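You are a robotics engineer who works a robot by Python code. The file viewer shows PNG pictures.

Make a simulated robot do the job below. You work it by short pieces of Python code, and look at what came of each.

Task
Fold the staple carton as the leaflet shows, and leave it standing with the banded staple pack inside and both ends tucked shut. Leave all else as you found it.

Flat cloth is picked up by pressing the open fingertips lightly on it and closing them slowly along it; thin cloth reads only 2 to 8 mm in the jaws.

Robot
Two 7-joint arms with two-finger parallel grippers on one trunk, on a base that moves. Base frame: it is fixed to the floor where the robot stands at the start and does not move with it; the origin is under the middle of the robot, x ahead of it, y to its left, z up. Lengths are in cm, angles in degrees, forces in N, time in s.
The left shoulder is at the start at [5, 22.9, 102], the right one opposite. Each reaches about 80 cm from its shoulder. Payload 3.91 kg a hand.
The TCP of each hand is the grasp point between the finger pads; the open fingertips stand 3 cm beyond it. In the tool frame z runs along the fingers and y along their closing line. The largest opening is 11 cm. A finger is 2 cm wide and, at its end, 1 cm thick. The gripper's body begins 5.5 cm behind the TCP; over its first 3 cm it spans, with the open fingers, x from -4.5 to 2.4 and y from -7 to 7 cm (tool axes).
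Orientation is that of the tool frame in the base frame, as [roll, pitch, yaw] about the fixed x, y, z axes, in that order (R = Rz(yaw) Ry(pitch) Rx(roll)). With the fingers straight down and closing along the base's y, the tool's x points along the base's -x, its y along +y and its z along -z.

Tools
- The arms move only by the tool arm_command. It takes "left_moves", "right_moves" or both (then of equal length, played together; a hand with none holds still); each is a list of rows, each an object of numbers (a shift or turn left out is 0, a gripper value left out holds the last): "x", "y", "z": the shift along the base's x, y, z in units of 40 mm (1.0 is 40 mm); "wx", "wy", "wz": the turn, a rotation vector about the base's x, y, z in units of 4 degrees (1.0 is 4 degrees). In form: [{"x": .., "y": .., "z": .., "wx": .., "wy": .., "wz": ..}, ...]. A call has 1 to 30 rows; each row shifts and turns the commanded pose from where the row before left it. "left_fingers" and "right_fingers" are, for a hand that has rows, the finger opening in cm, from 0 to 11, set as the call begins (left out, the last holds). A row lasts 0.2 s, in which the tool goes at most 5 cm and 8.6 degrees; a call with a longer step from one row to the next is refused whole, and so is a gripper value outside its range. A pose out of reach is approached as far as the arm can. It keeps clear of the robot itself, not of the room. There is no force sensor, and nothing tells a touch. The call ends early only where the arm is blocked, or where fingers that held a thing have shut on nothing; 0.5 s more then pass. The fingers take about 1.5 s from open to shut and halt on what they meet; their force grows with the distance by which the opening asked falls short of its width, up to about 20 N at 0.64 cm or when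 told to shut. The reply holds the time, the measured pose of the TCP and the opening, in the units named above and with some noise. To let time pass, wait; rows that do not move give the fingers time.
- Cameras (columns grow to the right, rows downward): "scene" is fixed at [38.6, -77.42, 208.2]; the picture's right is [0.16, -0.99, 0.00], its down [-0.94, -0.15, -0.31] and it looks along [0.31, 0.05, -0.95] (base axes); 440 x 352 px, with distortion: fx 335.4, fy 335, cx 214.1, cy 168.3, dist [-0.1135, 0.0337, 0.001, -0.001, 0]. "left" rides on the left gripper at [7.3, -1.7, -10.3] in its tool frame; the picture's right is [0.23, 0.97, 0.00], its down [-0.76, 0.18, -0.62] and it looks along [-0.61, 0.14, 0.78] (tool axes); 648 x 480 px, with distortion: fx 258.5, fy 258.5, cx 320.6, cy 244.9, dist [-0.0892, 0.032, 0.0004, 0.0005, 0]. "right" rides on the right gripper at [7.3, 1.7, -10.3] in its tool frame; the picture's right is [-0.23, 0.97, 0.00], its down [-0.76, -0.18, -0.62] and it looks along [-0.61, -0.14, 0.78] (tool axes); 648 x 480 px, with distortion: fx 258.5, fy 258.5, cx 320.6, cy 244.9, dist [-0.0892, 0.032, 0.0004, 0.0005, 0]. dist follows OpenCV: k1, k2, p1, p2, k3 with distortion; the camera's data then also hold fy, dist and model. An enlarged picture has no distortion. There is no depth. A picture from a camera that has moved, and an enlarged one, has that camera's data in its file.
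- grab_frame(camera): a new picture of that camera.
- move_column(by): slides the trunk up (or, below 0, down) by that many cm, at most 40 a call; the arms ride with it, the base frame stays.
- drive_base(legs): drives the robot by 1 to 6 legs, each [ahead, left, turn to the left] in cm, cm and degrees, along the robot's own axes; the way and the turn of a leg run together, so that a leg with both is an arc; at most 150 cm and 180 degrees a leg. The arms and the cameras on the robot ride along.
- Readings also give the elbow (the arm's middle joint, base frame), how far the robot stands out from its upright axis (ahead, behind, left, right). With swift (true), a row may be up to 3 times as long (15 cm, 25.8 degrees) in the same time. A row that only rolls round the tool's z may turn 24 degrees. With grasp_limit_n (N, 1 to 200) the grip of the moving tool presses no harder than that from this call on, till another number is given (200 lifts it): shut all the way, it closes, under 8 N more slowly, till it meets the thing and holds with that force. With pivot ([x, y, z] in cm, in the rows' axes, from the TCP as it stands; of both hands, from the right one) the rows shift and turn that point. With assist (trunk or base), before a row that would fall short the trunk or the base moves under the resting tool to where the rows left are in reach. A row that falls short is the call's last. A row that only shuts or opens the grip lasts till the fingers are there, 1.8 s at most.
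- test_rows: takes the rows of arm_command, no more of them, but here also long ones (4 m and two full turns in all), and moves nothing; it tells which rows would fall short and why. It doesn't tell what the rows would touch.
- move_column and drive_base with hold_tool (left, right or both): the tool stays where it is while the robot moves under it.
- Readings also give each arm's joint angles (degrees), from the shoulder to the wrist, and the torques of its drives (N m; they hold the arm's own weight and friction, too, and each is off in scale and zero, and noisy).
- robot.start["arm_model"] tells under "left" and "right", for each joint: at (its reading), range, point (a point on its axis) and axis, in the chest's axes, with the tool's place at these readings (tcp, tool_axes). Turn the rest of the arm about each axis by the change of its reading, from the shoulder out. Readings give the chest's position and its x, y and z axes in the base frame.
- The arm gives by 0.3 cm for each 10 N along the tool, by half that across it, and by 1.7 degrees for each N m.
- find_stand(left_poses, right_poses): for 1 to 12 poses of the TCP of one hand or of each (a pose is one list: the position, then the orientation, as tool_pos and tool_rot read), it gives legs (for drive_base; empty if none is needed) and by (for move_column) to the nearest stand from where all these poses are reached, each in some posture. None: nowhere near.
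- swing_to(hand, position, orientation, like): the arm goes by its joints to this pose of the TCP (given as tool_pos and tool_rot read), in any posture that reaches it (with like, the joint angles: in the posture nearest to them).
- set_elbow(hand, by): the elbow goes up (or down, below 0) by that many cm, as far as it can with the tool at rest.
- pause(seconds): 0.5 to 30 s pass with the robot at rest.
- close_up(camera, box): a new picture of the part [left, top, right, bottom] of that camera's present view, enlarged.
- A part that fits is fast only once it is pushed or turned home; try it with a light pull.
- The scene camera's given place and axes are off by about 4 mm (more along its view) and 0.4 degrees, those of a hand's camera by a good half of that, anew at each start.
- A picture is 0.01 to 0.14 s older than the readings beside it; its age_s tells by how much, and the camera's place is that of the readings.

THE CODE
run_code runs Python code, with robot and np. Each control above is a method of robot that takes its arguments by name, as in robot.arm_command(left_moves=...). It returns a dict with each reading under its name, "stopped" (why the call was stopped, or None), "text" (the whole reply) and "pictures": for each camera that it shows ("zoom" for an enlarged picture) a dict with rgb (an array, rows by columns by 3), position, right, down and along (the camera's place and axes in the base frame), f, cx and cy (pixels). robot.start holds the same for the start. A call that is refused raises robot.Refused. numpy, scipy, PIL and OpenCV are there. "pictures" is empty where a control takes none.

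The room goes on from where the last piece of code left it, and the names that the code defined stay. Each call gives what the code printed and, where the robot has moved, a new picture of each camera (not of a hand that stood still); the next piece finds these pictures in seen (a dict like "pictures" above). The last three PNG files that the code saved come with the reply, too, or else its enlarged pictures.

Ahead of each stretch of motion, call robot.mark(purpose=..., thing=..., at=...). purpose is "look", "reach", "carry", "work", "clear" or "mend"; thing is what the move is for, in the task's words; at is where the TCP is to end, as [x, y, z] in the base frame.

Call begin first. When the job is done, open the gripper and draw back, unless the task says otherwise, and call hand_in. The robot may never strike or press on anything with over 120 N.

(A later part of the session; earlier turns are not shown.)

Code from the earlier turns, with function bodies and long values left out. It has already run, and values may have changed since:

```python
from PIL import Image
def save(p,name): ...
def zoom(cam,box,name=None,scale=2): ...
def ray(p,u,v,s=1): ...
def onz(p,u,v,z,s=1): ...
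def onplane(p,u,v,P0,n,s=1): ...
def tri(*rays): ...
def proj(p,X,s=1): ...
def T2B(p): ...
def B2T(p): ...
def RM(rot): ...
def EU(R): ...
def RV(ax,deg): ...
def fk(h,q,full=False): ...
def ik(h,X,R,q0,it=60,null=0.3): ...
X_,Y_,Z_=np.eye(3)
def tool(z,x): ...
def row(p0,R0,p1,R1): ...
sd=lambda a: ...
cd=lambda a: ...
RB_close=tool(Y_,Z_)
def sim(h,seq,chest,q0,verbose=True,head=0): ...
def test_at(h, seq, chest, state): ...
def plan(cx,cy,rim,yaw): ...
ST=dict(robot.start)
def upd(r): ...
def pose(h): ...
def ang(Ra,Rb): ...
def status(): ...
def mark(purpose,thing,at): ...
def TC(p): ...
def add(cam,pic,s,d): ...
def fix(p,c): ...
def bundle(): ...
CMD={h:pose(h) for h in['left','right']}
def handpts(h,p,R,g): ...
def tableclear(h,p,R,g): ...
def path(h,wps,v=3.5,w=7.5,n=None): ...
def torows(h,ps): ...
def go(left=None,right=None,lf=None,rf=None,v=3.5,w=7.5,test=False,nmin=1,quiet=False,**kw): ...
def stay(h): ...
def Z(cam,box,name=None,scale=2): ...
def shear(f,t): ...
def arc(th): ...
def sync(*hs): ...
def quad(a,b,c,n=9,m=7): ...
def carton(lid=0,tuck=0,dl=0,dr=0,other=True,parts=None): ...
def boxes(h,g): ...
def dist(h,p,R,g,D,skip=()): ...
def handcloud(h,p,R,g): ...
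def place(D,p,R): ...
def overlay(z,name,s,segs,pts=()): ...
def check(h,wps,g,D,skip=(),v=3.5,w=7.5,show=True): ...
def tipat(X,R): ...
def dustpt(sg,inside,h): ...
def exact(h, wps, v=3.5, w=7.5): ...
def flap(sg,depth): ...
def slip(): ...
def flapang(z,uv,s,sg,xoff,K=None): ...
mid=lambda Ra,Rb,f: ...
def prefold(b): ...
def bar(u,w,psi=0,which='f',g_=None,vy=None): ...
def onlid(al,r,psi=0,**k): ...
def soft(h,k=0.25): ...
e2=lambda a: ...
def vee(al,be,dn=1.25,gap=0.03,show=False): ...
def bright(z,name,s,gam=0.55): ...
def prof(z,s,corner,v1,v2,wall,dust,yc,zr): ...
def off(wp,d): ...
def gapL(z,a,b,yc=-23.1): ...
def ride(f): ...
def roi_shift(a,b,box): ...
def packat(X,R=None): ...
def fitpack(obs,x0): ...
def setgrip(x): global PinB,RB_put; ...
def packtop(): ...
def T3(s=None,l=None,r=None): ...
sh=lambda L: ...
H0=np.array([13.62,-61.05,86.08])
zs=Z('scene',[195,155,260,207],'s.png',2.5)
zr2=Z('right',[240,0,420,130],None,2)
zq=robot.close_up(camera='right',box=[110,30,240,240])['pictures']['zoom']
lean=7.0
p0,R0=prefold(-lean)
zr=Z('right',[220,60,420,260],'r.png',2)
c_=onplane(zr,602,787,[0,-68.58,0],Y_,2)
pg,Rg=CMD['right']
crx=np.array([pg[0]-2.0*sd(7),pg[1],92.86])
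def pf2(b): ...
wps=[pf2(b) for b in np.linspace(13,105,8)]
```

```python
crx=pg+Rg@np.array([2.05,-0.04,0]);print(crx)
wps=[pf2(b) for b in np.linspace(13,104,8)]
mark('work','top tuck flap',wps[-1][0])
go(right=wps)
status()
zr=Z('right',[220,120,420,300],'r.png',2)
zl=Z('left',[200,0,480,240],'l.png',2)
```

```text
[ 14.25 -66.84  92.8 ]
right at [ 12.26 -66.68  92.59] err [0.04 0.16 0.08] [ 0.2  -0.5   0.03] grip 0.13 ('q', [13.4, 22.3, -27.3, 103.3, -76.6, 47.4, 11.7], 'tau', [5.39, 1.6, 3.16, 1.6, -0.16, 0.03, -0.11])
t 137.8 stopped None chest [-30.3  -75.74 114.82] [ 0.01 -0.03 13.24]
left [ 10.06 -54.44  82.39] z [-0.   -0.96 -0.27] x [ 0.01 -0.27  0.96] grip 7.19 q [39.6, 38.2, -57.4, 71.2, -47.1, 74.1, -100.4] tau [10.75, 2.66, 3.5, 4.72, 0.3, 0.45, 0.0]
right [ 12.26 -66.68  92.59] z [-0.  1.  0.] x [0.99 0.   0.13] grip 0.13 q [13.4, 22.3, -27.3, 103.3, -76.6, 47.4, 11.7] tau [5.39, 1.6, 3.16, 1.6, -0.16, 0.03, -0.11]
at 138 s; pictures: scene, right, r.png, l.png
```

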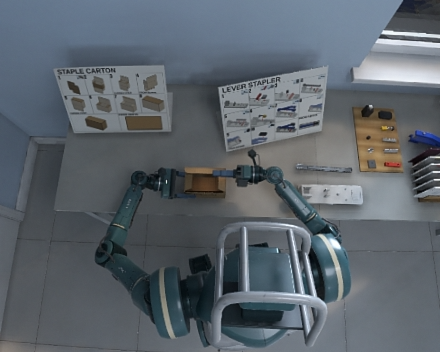

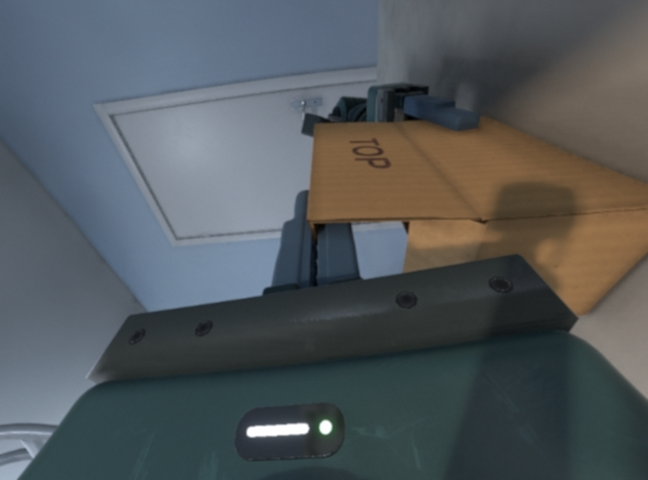

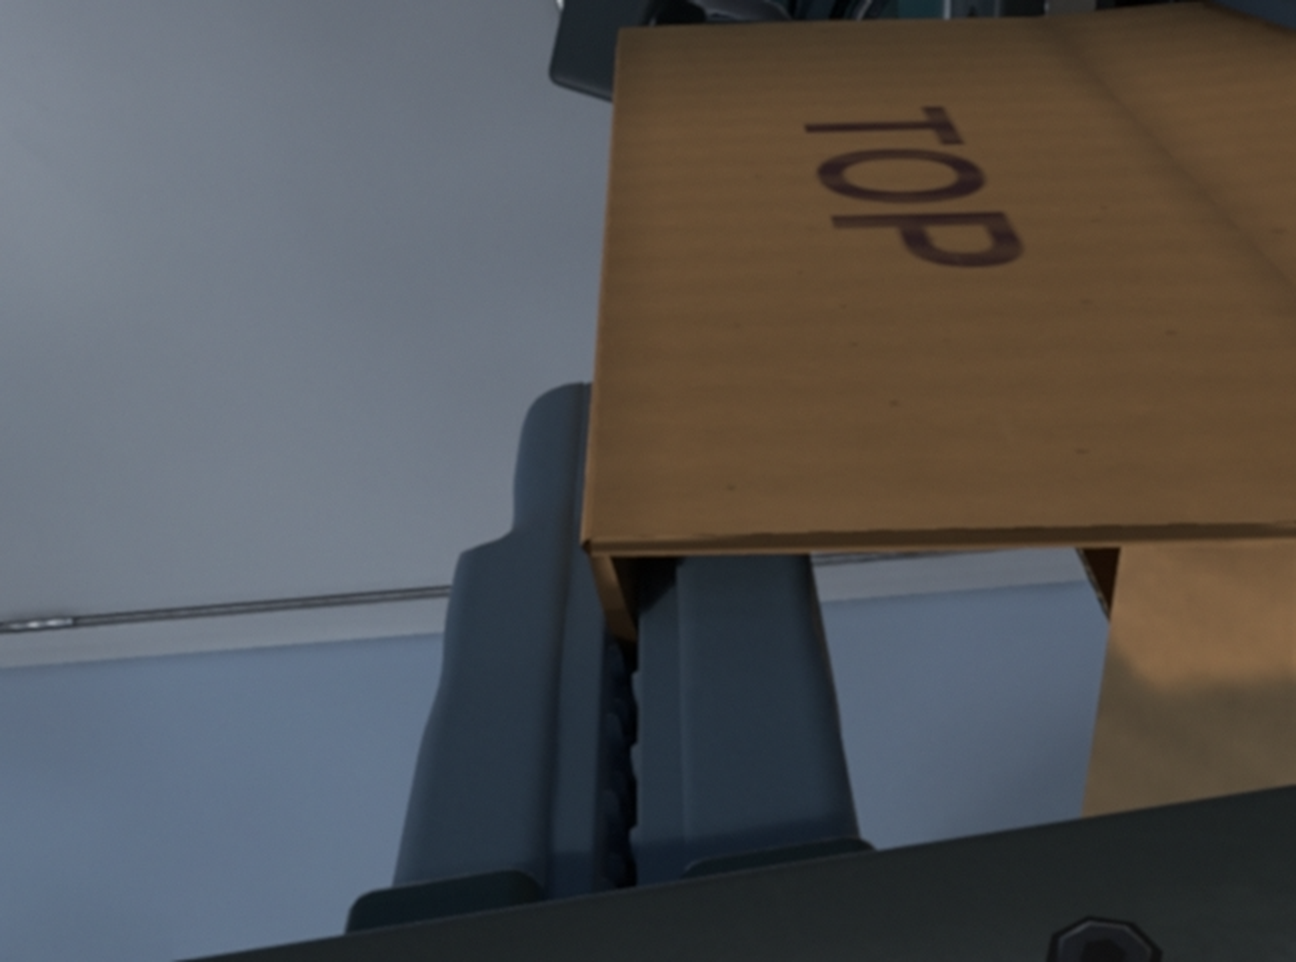

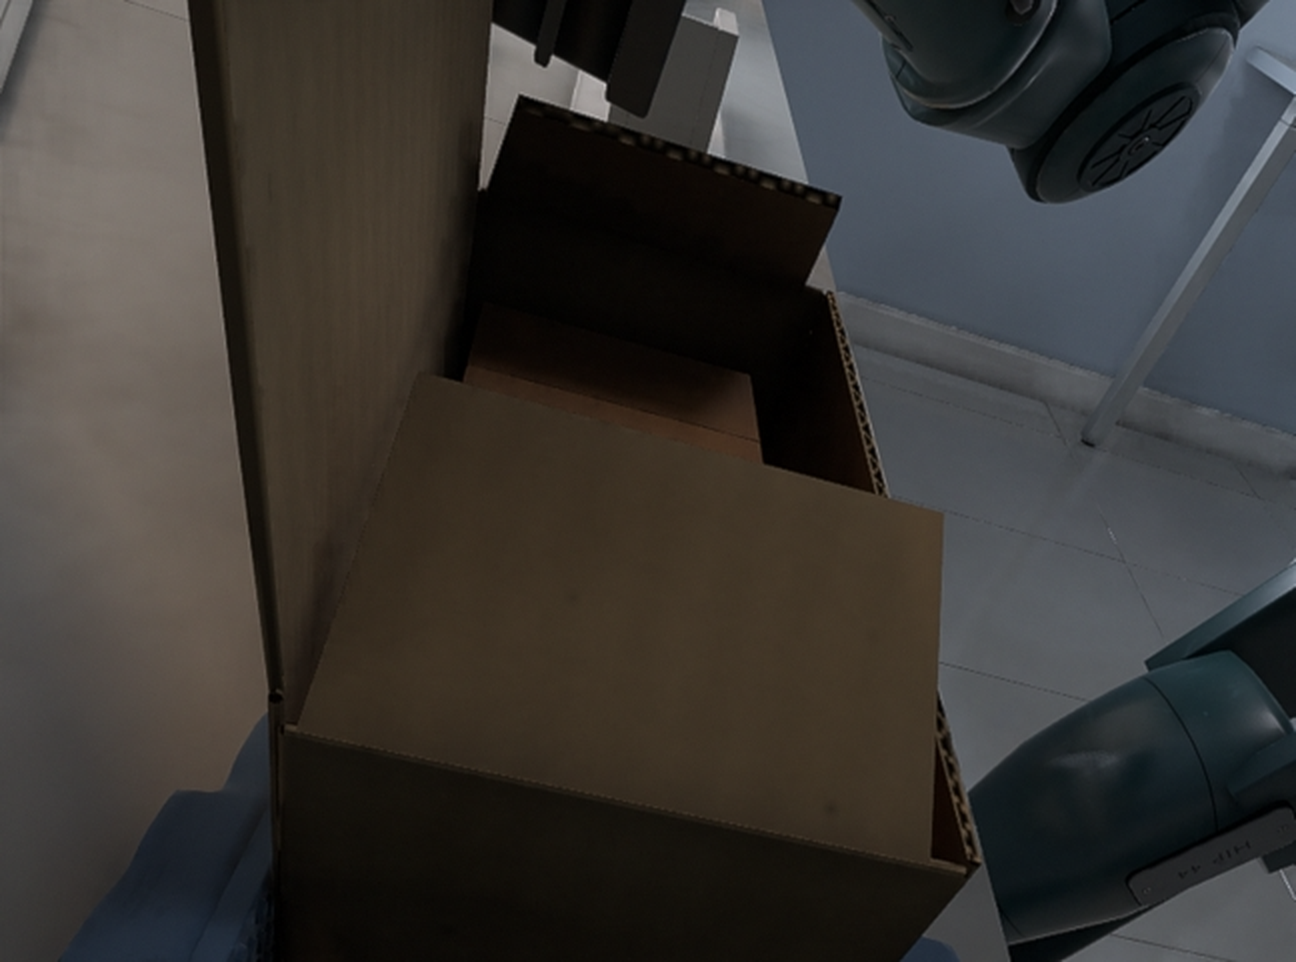

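```python
soft('right');p,R=CMD['right']
def L_(wp,a=6.5): Q=RV(Y_,a);return (np.array([H0[0],0,H0[2]])+Q@(wp[0]-np.array([H0[0],0,H0[2]])),Q@wp[1])
H0=np.array([13.6,-61.05,86.1])
p1=p+[0.1,0,0.75]
arcw=[(p1+[-1.9,0,0.9],RV(Y_,-12)@R),(p1+[-2.2,0,4.0],RV(Y_,-38)@R),(L_(bar(1.1,9.5,16))[0],RV(Y_,18)@RB_close),bar(-1.8,7.7,0),bar(-1.3,5.7,0)]
D=place(carton(-7,51,55,55,other=False),H0,np.eye(3))
sv=CMD['right'];CMD['right']=(p1,R)
print(check('right',arcw,3.0,D));print(go(right=arcw+[onlid(a,5.9) for a in (90,70,50,25)]+[onlid(0,6.3)],test=True))
CMD['right']=sv
print(B2T(ST['right_elbow']))
```

```text
[1.33, 1.43, 0.88, 0.3, 1.07, 0.78, 0.59, 1.21, 1.58, 1.44, 0.93, 0.47] (0.3, 'fing+', 'tuck') other hand (10.99, 'tip+', 'lefttip-')
(0.3, 10.99)
right 15 rows; table clearance [ 8.1  8.5  9.3 10.1 11.2 11.6 11.9 12.4 12.9 12.5 12.1 10.   9.7  7.5  4.4]
every row is in reach
True
[  -9.38 -105.57   86.96]
at 138 s; pictures: scene
```

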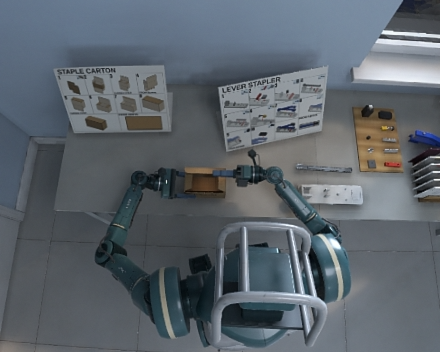

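```python
arcw=[(p1+[-2.1,0,0.9],RV(Y_,-12)@R),(p1+[-2.6,0,4.0],RV(Y_,-38)@R),(L_(bar(1.1,9.7,16))[0],RV(Y_,18)@RB_close),bar(-1.8,7.7,0),bar(-1.3,5.8,0)]
mark('reach','top lid',arcw[-1][0])
go(right=[(p1,R)],rf=3.0,nmin=3)
zl=Z('left',[200,0,480,240],'l.png',2)
zr=Z('right',[220,120,420,300],'r0.png',2)
go(right=arcw)
status();print(B2T(ST['right_elbow']))
zr=Z('right',[220,120,420,300],'r.png',2)
zl=Z('left',[200,0,480,240],'l.png',2)
```

```text
right at [ 12.43 -66.72  92.95] err [ 0.1   0.08 -0.33] [0.  0.  0.1] grip 3.01 ('q', [13.9, 22.5, -27.3, 103.4, -76.6, 47.3, 12.9], 'tau', [8.5, 1.3, 3.64, 4.27, 0.64, -0.37, -0.1])
right at [ 13.49 -66.6   92.55] err [ 0.09 -0.05 -0.35] [-0.2   0.03 -0.  ] grip 3.01 ('q', [13.3, 17.9, -23.0, 101.0, -80.5, 52.4, -69.9], 'tau', [8.7, -0.34, 2.94, 4.12, 0.7, -0.4, -0.16])
t 141.6 stopped None chest [-30.26 -75.74 114.86] [ 0.01 -0.01 13.24]
left [ 10.05 -54.44  82.39] z [-0.   -0.96 -0.27] x [ 0.01 -0.27  0.96] grip 7.19 q [39.6, 38.2, -57.4, 71.3, -47.1, 74.1, -100.5] tau [10.47, 2.88, 3.68, 4.59, 0.26, 0.25, 0.01]
right [ 13.49 -66.6   92.55] z [-0.  1. -0.] x [0. 0. 1.] grip 3.01 q [13.3, 17.9, -23.0, 101.0, -80.5, 52.4, -69.9] tau [8.7, -0.34, 2.94, 4.12, 0.7, -0.4, -0.16]
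[  -9.89 -103.65   86.56]
at 142 s; pictures: scene, right, r0.png, r.png, l.png
```

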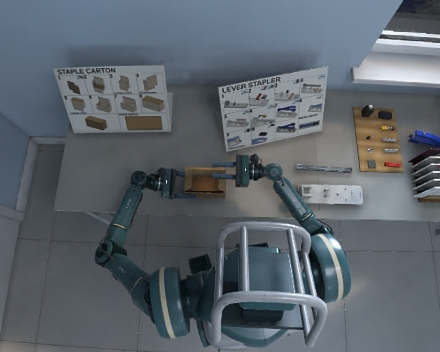

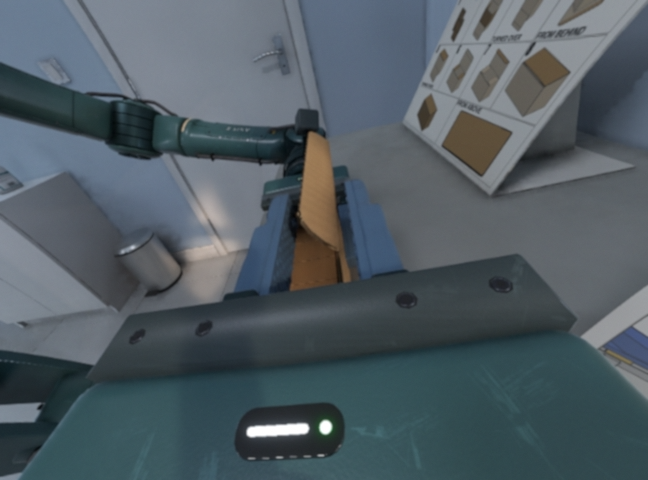

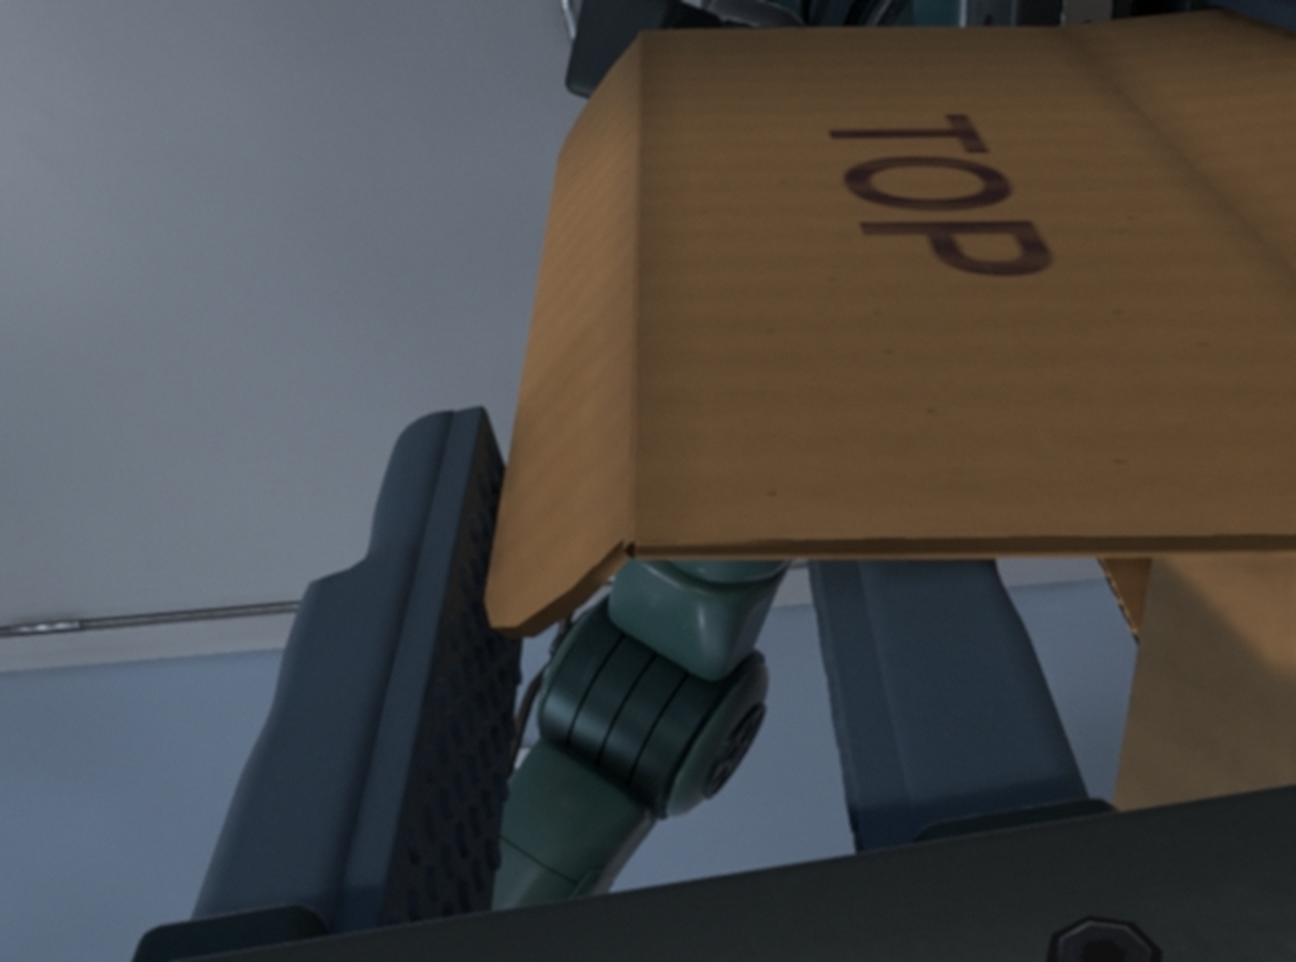

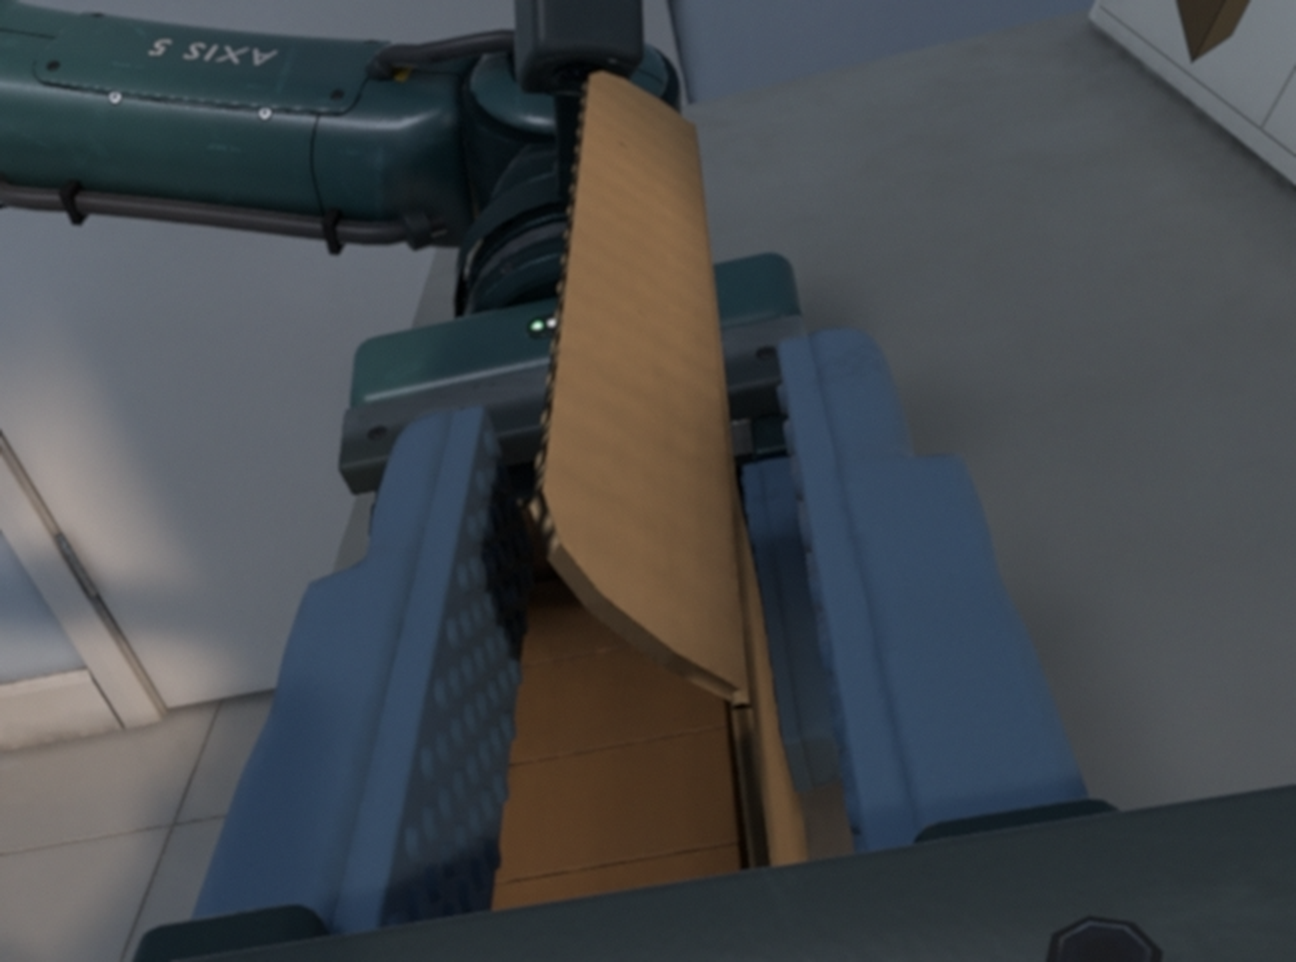

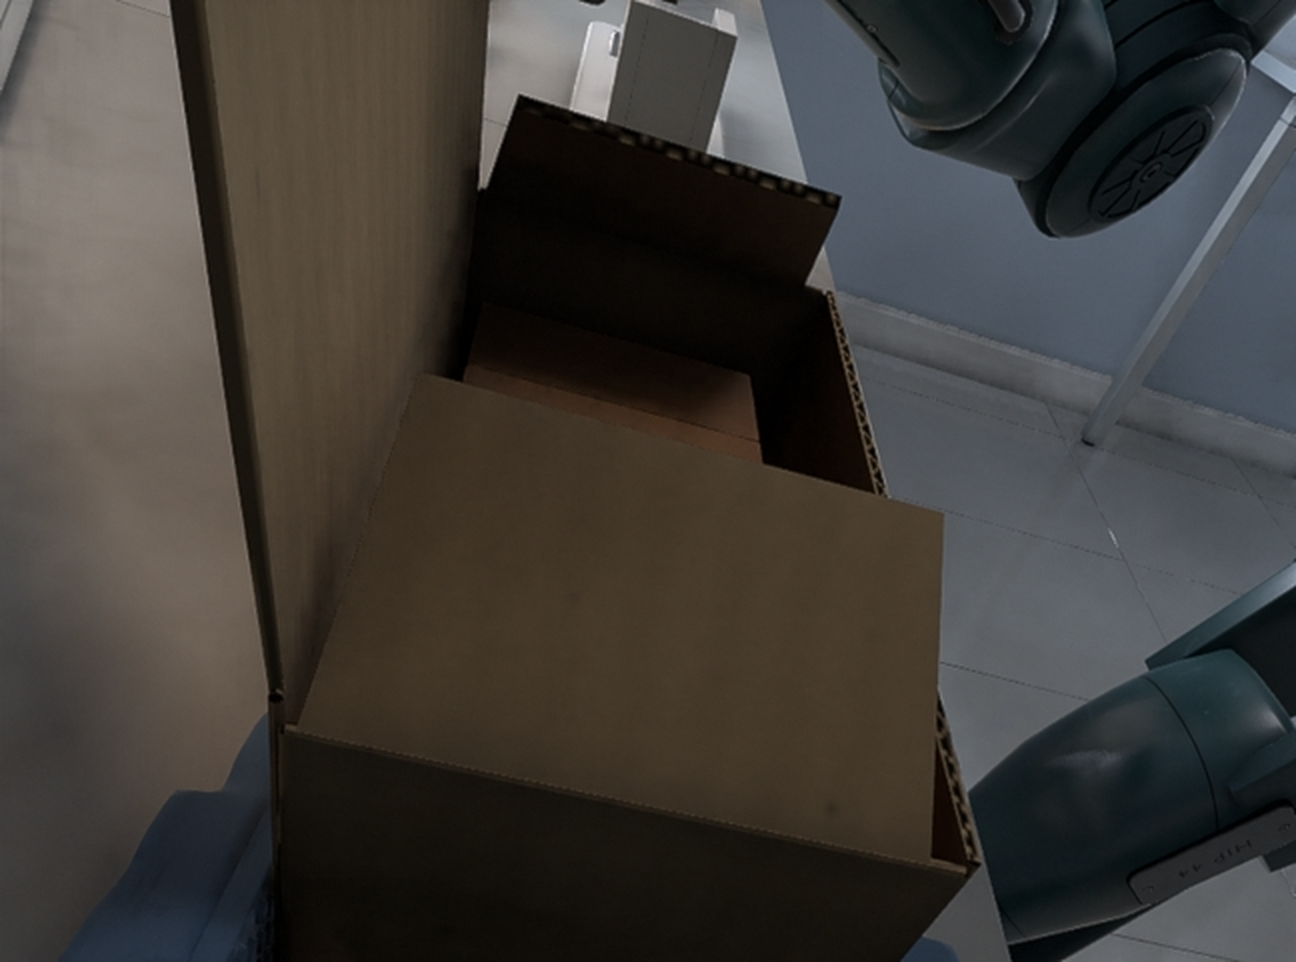

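```python
CMD['right']=(CMD['right'][0]+[0.09,0,-0.33],CMD['right'][1])
H0=np.array([13.6,-61.05,86.12])
zl0=zl
mark('work','top lid',onlid(23,5.5)[0])
go(right=[onlid(90,5.9),onlid(80,5.9),onlid(75,5.9),onlid(68,5.9)+(0.4,)],v=1.0)
status()
zl=Z('left',[200,0,480,240],'l.png',2)
zr=Z('right',[220,120,420,300],'r.png',2)
```

```text
right at [ 10.17 -66.58  92.79] err [ 0.19 -0.03  0.17] [-0.04 -0.09 -0.4 ] grip 3.14 ('q', [8.6, 19.3, -24.2, 107.8, -83.1, 49.4, -67.8], 'tau', [4.56, 0.75, 0.9, 4.06, 0.5, 0.59, -0.07])
t 142.9 stopped None chest [-30.25 -75.75 114.86] [ 0.02 -0.   13.23]
left [ 10.03 -54.45  82.39] z [-0.01 -0.96 -0.27] x [ 0.   -0.27  0.96] grip 7.19 q [39.6, 38.1, -57.4, 71.2, -47.2, 74.4, -100.9] tau [10.97, 2.43, 3.64, 3.97, 0.35, 0.11, 0.12]
right [ 10.17 -66.58  92.79] z [ 0.01  1.   -0.  ] x [-0.  0.  1.] grip 3.14 q [8.6, 19.3, -24.2, 107.8, -83.1, 49.4, -67.8] tau [4.56, 0.75, 0.9, 4.06, 0.5, 0.59, -0.07]
at 143 s; pictures: scene, right, l.png, r.png
```

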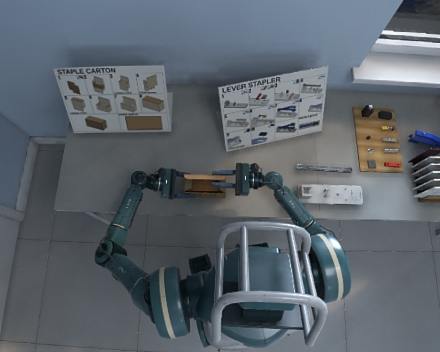

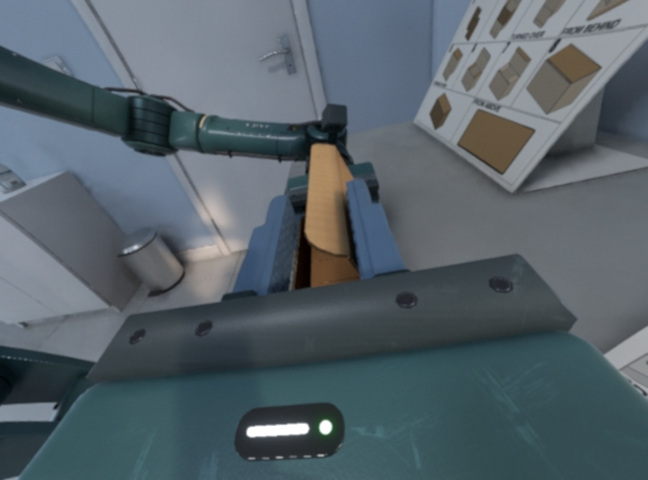

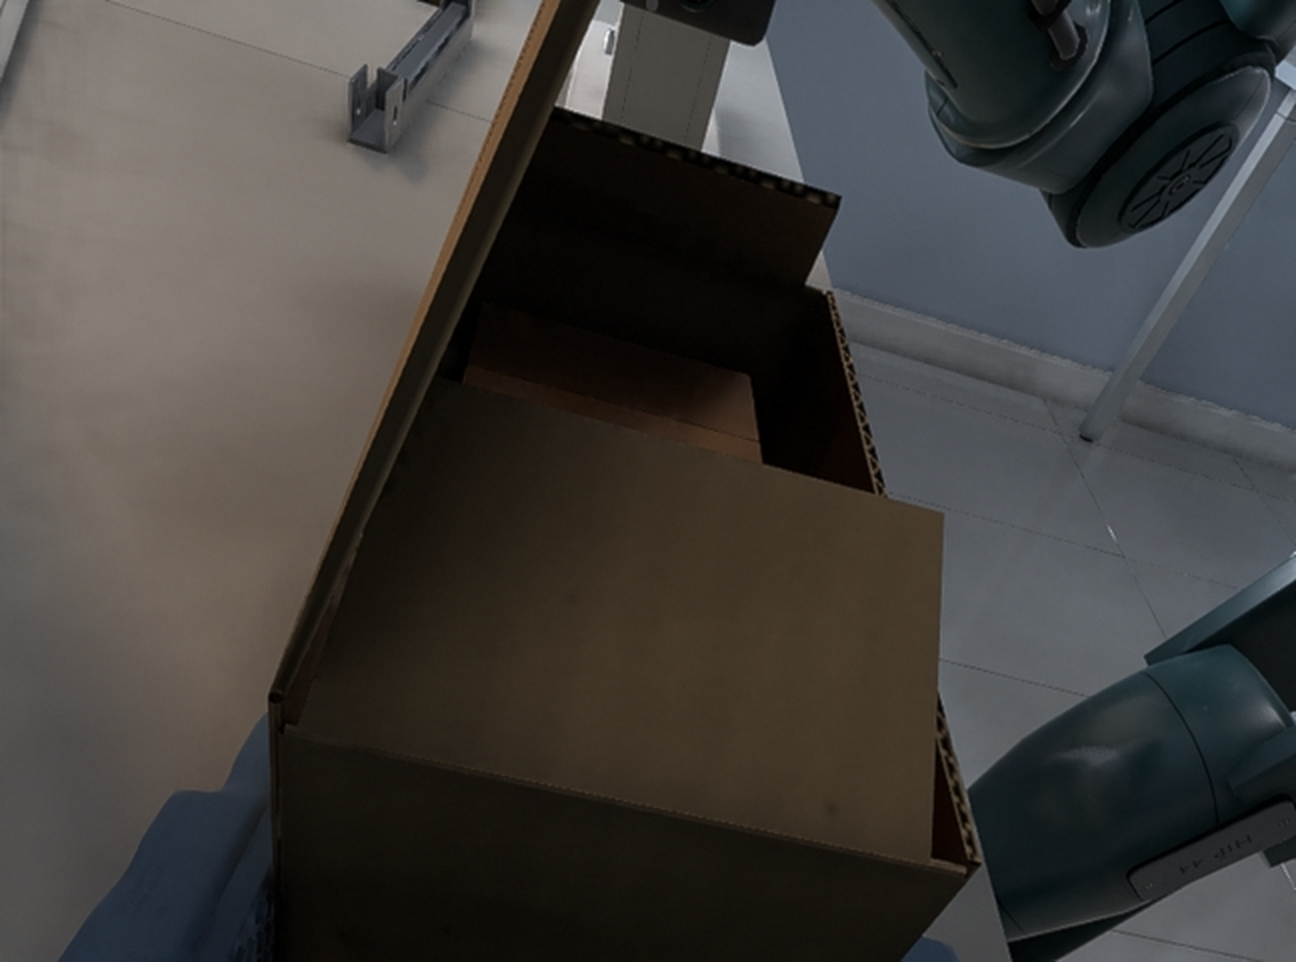

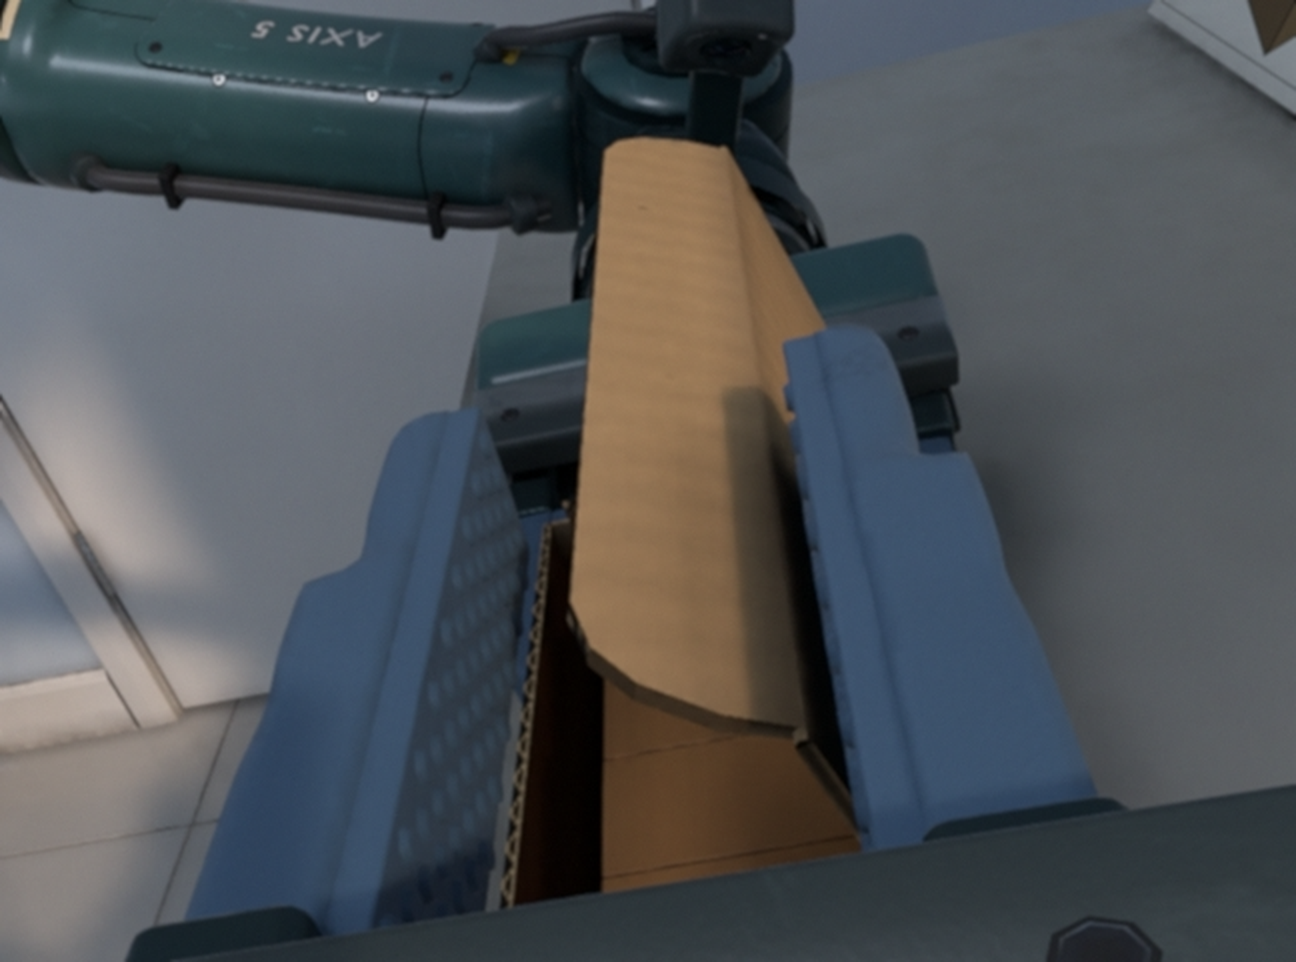

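```python
def lidang(z,a,b,s=2,y=-53.52):
    A=onplane(z,*a,[0,y,0],Y_,s);B=onplane(z,*b,[0,y,0],Y_,s);d=B-A;print(A,B,np.degrees(np.arctan2(d[2],-d[0])))
lidang(zl,(272,692),(545,0))
C=onplane(zr,800,738,[0,-68.58,0],Y_,2);print(C,np.degrees(np.arctan2(C[2]-H0[2],H0[0]-C[0])),np.hypot(C[2]-H0[2],H0[0]-C[0]))
zz=Z('left',[250,50,350,170],None,2);bright(zz,'l.png',2,0.5)
def wrench(h,t0):
    q=ST[h+'_joint angles'];x,r,p,a=fk(h,q,True)
    J=np.cross(a,(x-p)/100)
    dt=np.array(ST[h+'_joint torques'])-np.array(t0)
    F=np.linalg.lstsq(J,dt,rcond=None)[0]
    Ca=np.array(ST['chest axes']).T
    FT=B2T(Ca@F)-B2T(np.zeros(3));print('force by hand (T)',FT,'resid',dt-J@F);return FT
t0=[8.3,0.2,3.1,4.1,0.7,-0.4,-0.16]
wrench('right',t0)
```

```text
[ 13.64 -53.52  86.05] [ 12.14 -53.52  90.99] 73.1146564117409
[ 11.4  -68.58  92.69] 71.48716614679886 6.9280598966425
force by hand (T) [-7.24 -2.72 -3.93] resid [-0.61 -0.34  0.28  0.19 -0.07 -0.56  0.09]
at 143 s; pictures: l.png
```

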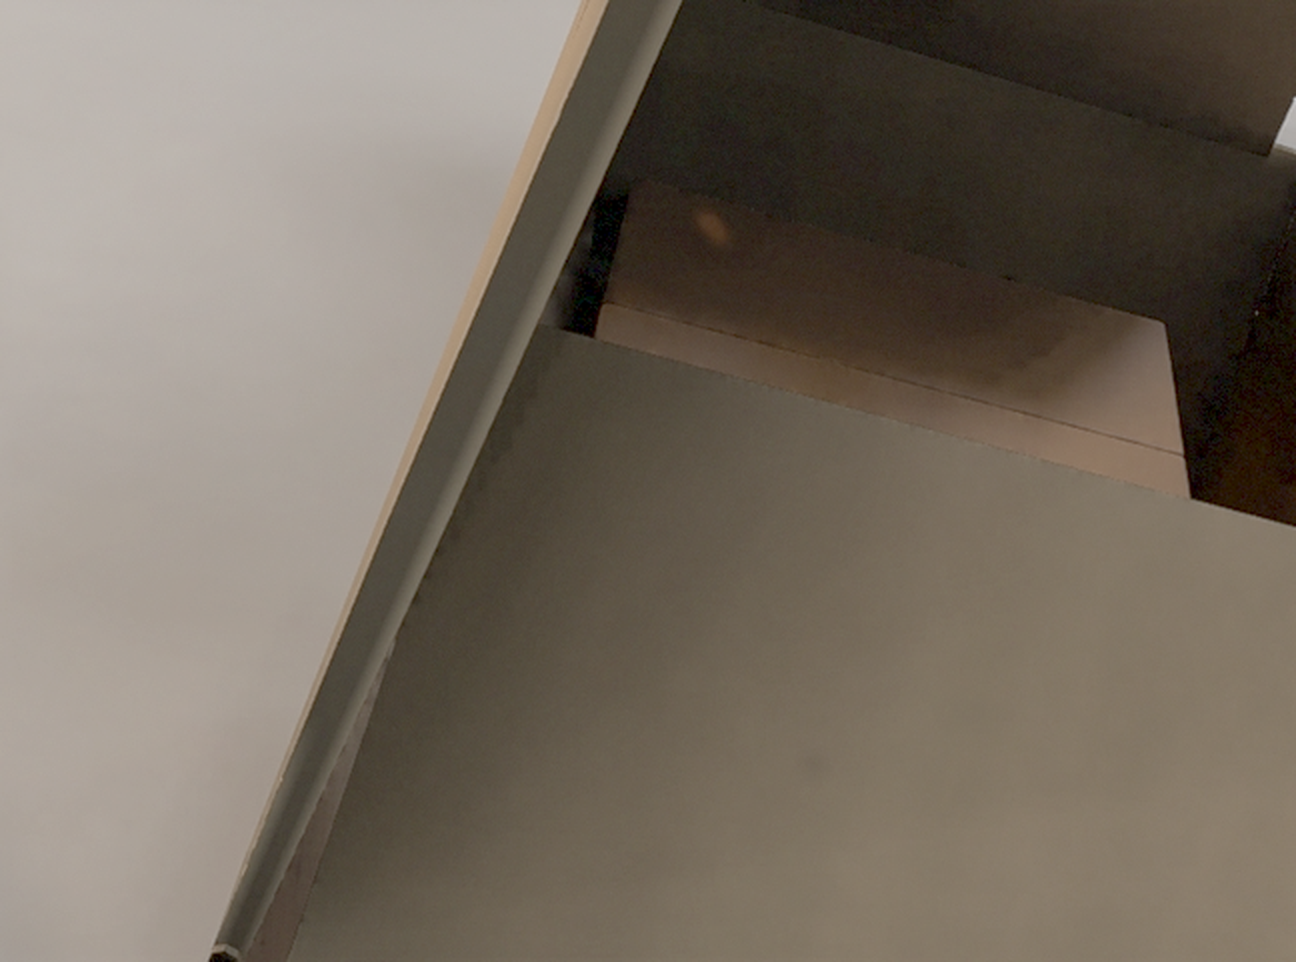

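```python
X_=np.array([1.,0,0])
def touch(al,wl,psi,vy,gap=0):
    f=lambda w:(w*cd(al)-0.09-gap)/sd(al)
    u=min(f(wl),f(wl+2*cd(psi))+2*sd(psi))
    return bar(u,wl,psi,vy=vy)
def lbar(xn,wf,ytip,psi=-28,th=8,gg=3.2):
    R=RV(X_,th)@RV(Y_,psi)@tool([0,-1,0],[0,0,1]);f=R@[-1,-gg/2,3];n=R@[-1,gg/2,3]
    return (np.array([xn-n[0],ytip-f[1],H0[2]+wf-f[2]]),R)
VD=-64.9
wA=[onlid(77,5.8),touch(79,4.6,-20,-65.8),touch(79,3.05,-40,VD)]
def DD(al,dl,dr,tk=52): 
    D=place(carton(90-al,tk,dl,dr,other=False),H0,np.eye(3))
    for k in('dustL','dustR','sideL','sideR','tuckwall'):D[k]=D[k]-[0,0,0.15]
    return D
print(check('right',wA,3.0,DD(79,55,88),skip=('lid',),v=1.2))
print(go(right=wA+[touch(50,3.05,-40,VD)],test=True,v=1.2))
pL,RL=CMD['left'];print(pL,pose('left')[0])
wL1=[(pL+[0,0.15,0.04],RL,0.03),(pL+[0,4.9,4.0],RL)]
wL2=[lbar(5.9,2.0,-53.0,-22,10),lbar(5.95,2.15,-56.3),lbar(6.05,0.35,-58.8),lbar(6.42,-0.2,-59.2)]
print(check('left',wL1,8.2,DD(79,55,88)))
sv=CMD['left'];CMD['left']=wL1[-1][:2]
print([w[0] for w in wL2])
print(check('left',wL2,3.2,DD(79,55,88),v=1.5),check('left',wL2,3.2,DD(79,90,88),skip=('tuckwall',),v=1.5))
print(check('left',wL2[:1],8.2,DD(79,55,88),v=1.5))
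CMD['left']=sv
print(go(left=wL1+wL2,lf=3.2,test=True))
```

```text
[-0.07, 0.1, 0.17, 0.13, 0.13, 0.11, 0.21] (-0.07, 'fing+', 'lid') other hand (6.43, 'tip-', 'lefttip-')
(-0.07, 6.43)
right 9 rows; table clearance [9.8 8.6 7.5 6.2 4.9 3.7 3.2 3.2 3.2]
every row is in reach
True
[ 10.17 -54.5   82.3 ] [ 10.03 -54.45  82.39]
[0.53, 0.53, 0.53, 0.92] (0.53, 'fing+', 'sideL') other hand (11.12, 'tip+', 'righttip-')
(0.53, 11.12)
[array([  7.01, -50.1 ,  88.96]), array([  6.89, -53.35,  88.82]), array([  6.99, -55.85,  87.02]), array([  7.36, -56.25,  86.47])]
[0.8, 0.81, 1.24, 1.16, 0.53, 0.1, -0.18, -0.71] (-0.71, 'fing-', 'dustL') other hand (5.49, 'tip-', 'righttip-')
[0.8, 0.81, 1.24, 1.16, 1.09, 0.7, 0.58, 0.19] (0.19, 'fing+', 'tuckwall') other hand (5.49, 'tip-', 'righttip-')
(-0.71, 5.49) (0.19, 5.49)
[0.45, 0.28, 0.37, 0.86] (0.28, 'tip-', 'lid') other hand (10.06, 'tip-', 'righttip+')
(0.28, 10.06)
left 9 rows; table clearance [1.6 2.4 4.5 5.5 5.4 5.4 5.3 4.2 2.2]
every row is in reach
True
at 143 s; pictures: scene
```

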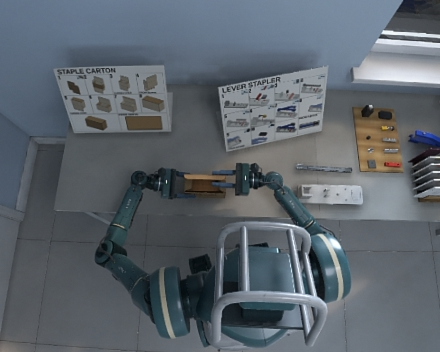

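```python
wA=[onlid(77,5.8),touch(79,4.6,-20,-65.8),touch(79,3.1,-40,VD)]
mark('work','top dust flaps',wA[-1][0])
go(right=wA,v=1.2)
status();print(B2T(ST['right_elbow']));wrench('right',t0)
zl=Z('left',[200,0,480,240],None,2);bright(zl,'l.png',2,0.7)
zr=Z('right',[220,120,420,300],'r.png',2)
```

```text
right at [ 12.44 -64.96  89.23] err [ 0.15 -0.06  0.21] [ 0.26  0.1  -0.21] grip 3.04 ('q', [10.5, 13.6, -23.4, 96.6, -81.2, 52.7, -116.6], 'tau', [6.96, -0.05, 2.24, 5.03, 0.71, -0.05, -0.17])
t 145.1 stopped None chest [-30.27 -75.73 114.85] [ 0.   -0.02 13.24]
left [ 10.05 -54.41  82.39] z [-0.01 -0.96 -0.27] x [ 0.01 -0.27  0.96] grip 7.19 q [39.6, 38.1, -57.4, 71.1, -47.2, 74.3, -100.6] tau [10.35, 2.53, 3.99, 4.55, 0.38, -0.21, 0.05]
right [ 12.44 -64.96  89.23] z [0. 1. 0.] x [-0.64 -0.    0.77] grip 3.04 q [10.5, 13.6, -23.4, 96.6, -81.2, 52.7, -116.6] tau [6.96, -0.05, 2.24, 5.03, 0.71, -0.05, -0.17]
[ -11.63 -101.67   85.4 ]
force by hand (T) [-4.29 -1.74  0.5 ] resid [-0.36 -0.16  0.16  0.24 -0.21 -0.42 -0.01]
at 145 s; pictures: scene, right, l.png, r.png
```

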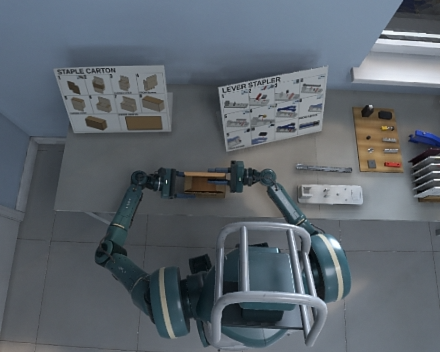

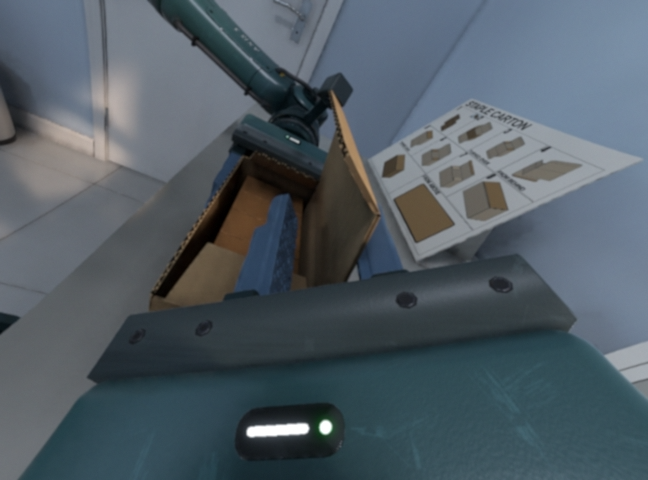

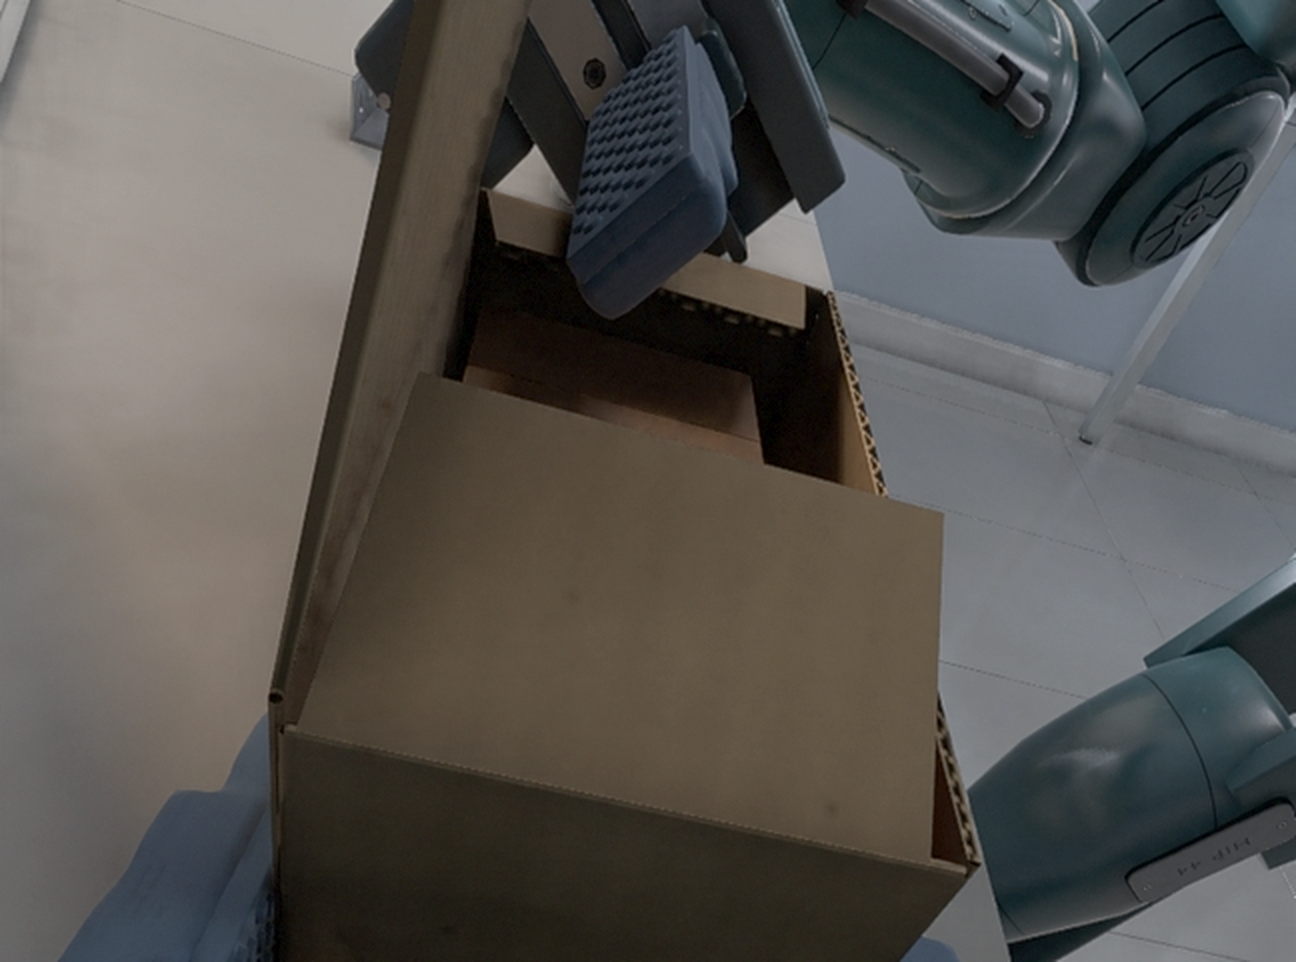

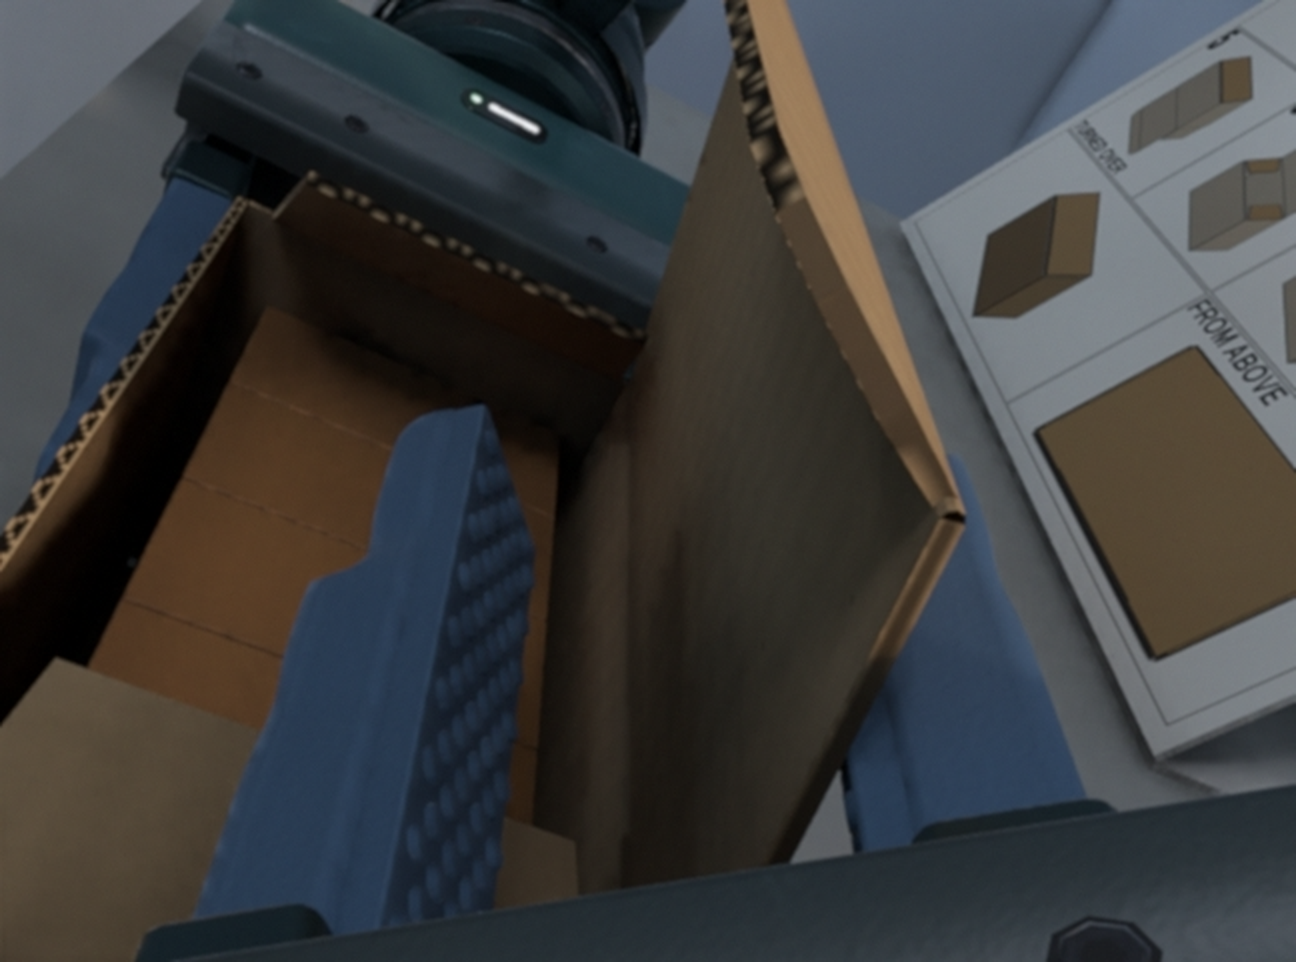

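```python
sync('left');pL,RL=CMD['left']
zrA=zr
wL1=[(pL+[0,0.1,0.08],RL,0.02),(pL+[0.05,5.2,4.0],RL,0.7)]
mark('reach','top dust flaps',wL2[-1][0])
go(left=wL1,lf=8.3)
status()
zr=Z('right',[220,120,420,300],'r.png',2)
zl=Z('left',[200,60,480,300],None,2);bright(zl,'l.png',2,0.7)
zs=Z('scene',[170,155,235,207],'s.png',2.5)
```

```text
left at [ 10.16 -49.08  86.32] err [ 0.06  0.13 -0.07] [ 0.39  0.42 -0.14] grip 8.34 ('q', [42.4, 43.5, -54.7, 71.1, -44.5, 80.7, -98.9], 'tau', [12.38, 2.98, 4.91, 4.92, 0.98, 0.34, 0.03])
t 147.0 stopped None chest [-30.24 -75.72 114.85] [ 0.    0.   13.24]
left [ 10.16 -49.08  86.32] z [-0.   -0.96 -0.27] x [ 0.01 -0.27  0.96] grip 8.34 q [42.4, 43.5, -54.7, 71.1, -44.5, 80.7, -98.9] tau [12.38, 2.98, 4.91, 4.92, 0.98, 0.34, 0.03]
right [ 12.46 -64.97  89.24] z [0. 1. 0.] x [-0.64 -0.    0.77] grip 3.04 q [10.5, 13.7, -23.4, 96.7, -81.3, 52.7, -116.6] tau [7.36, -0.69, 2.46, 4.44, 0.76, -0.07, -0.15]
at 147 s; pictures: scene, left, r.png, l.png, s.png
```

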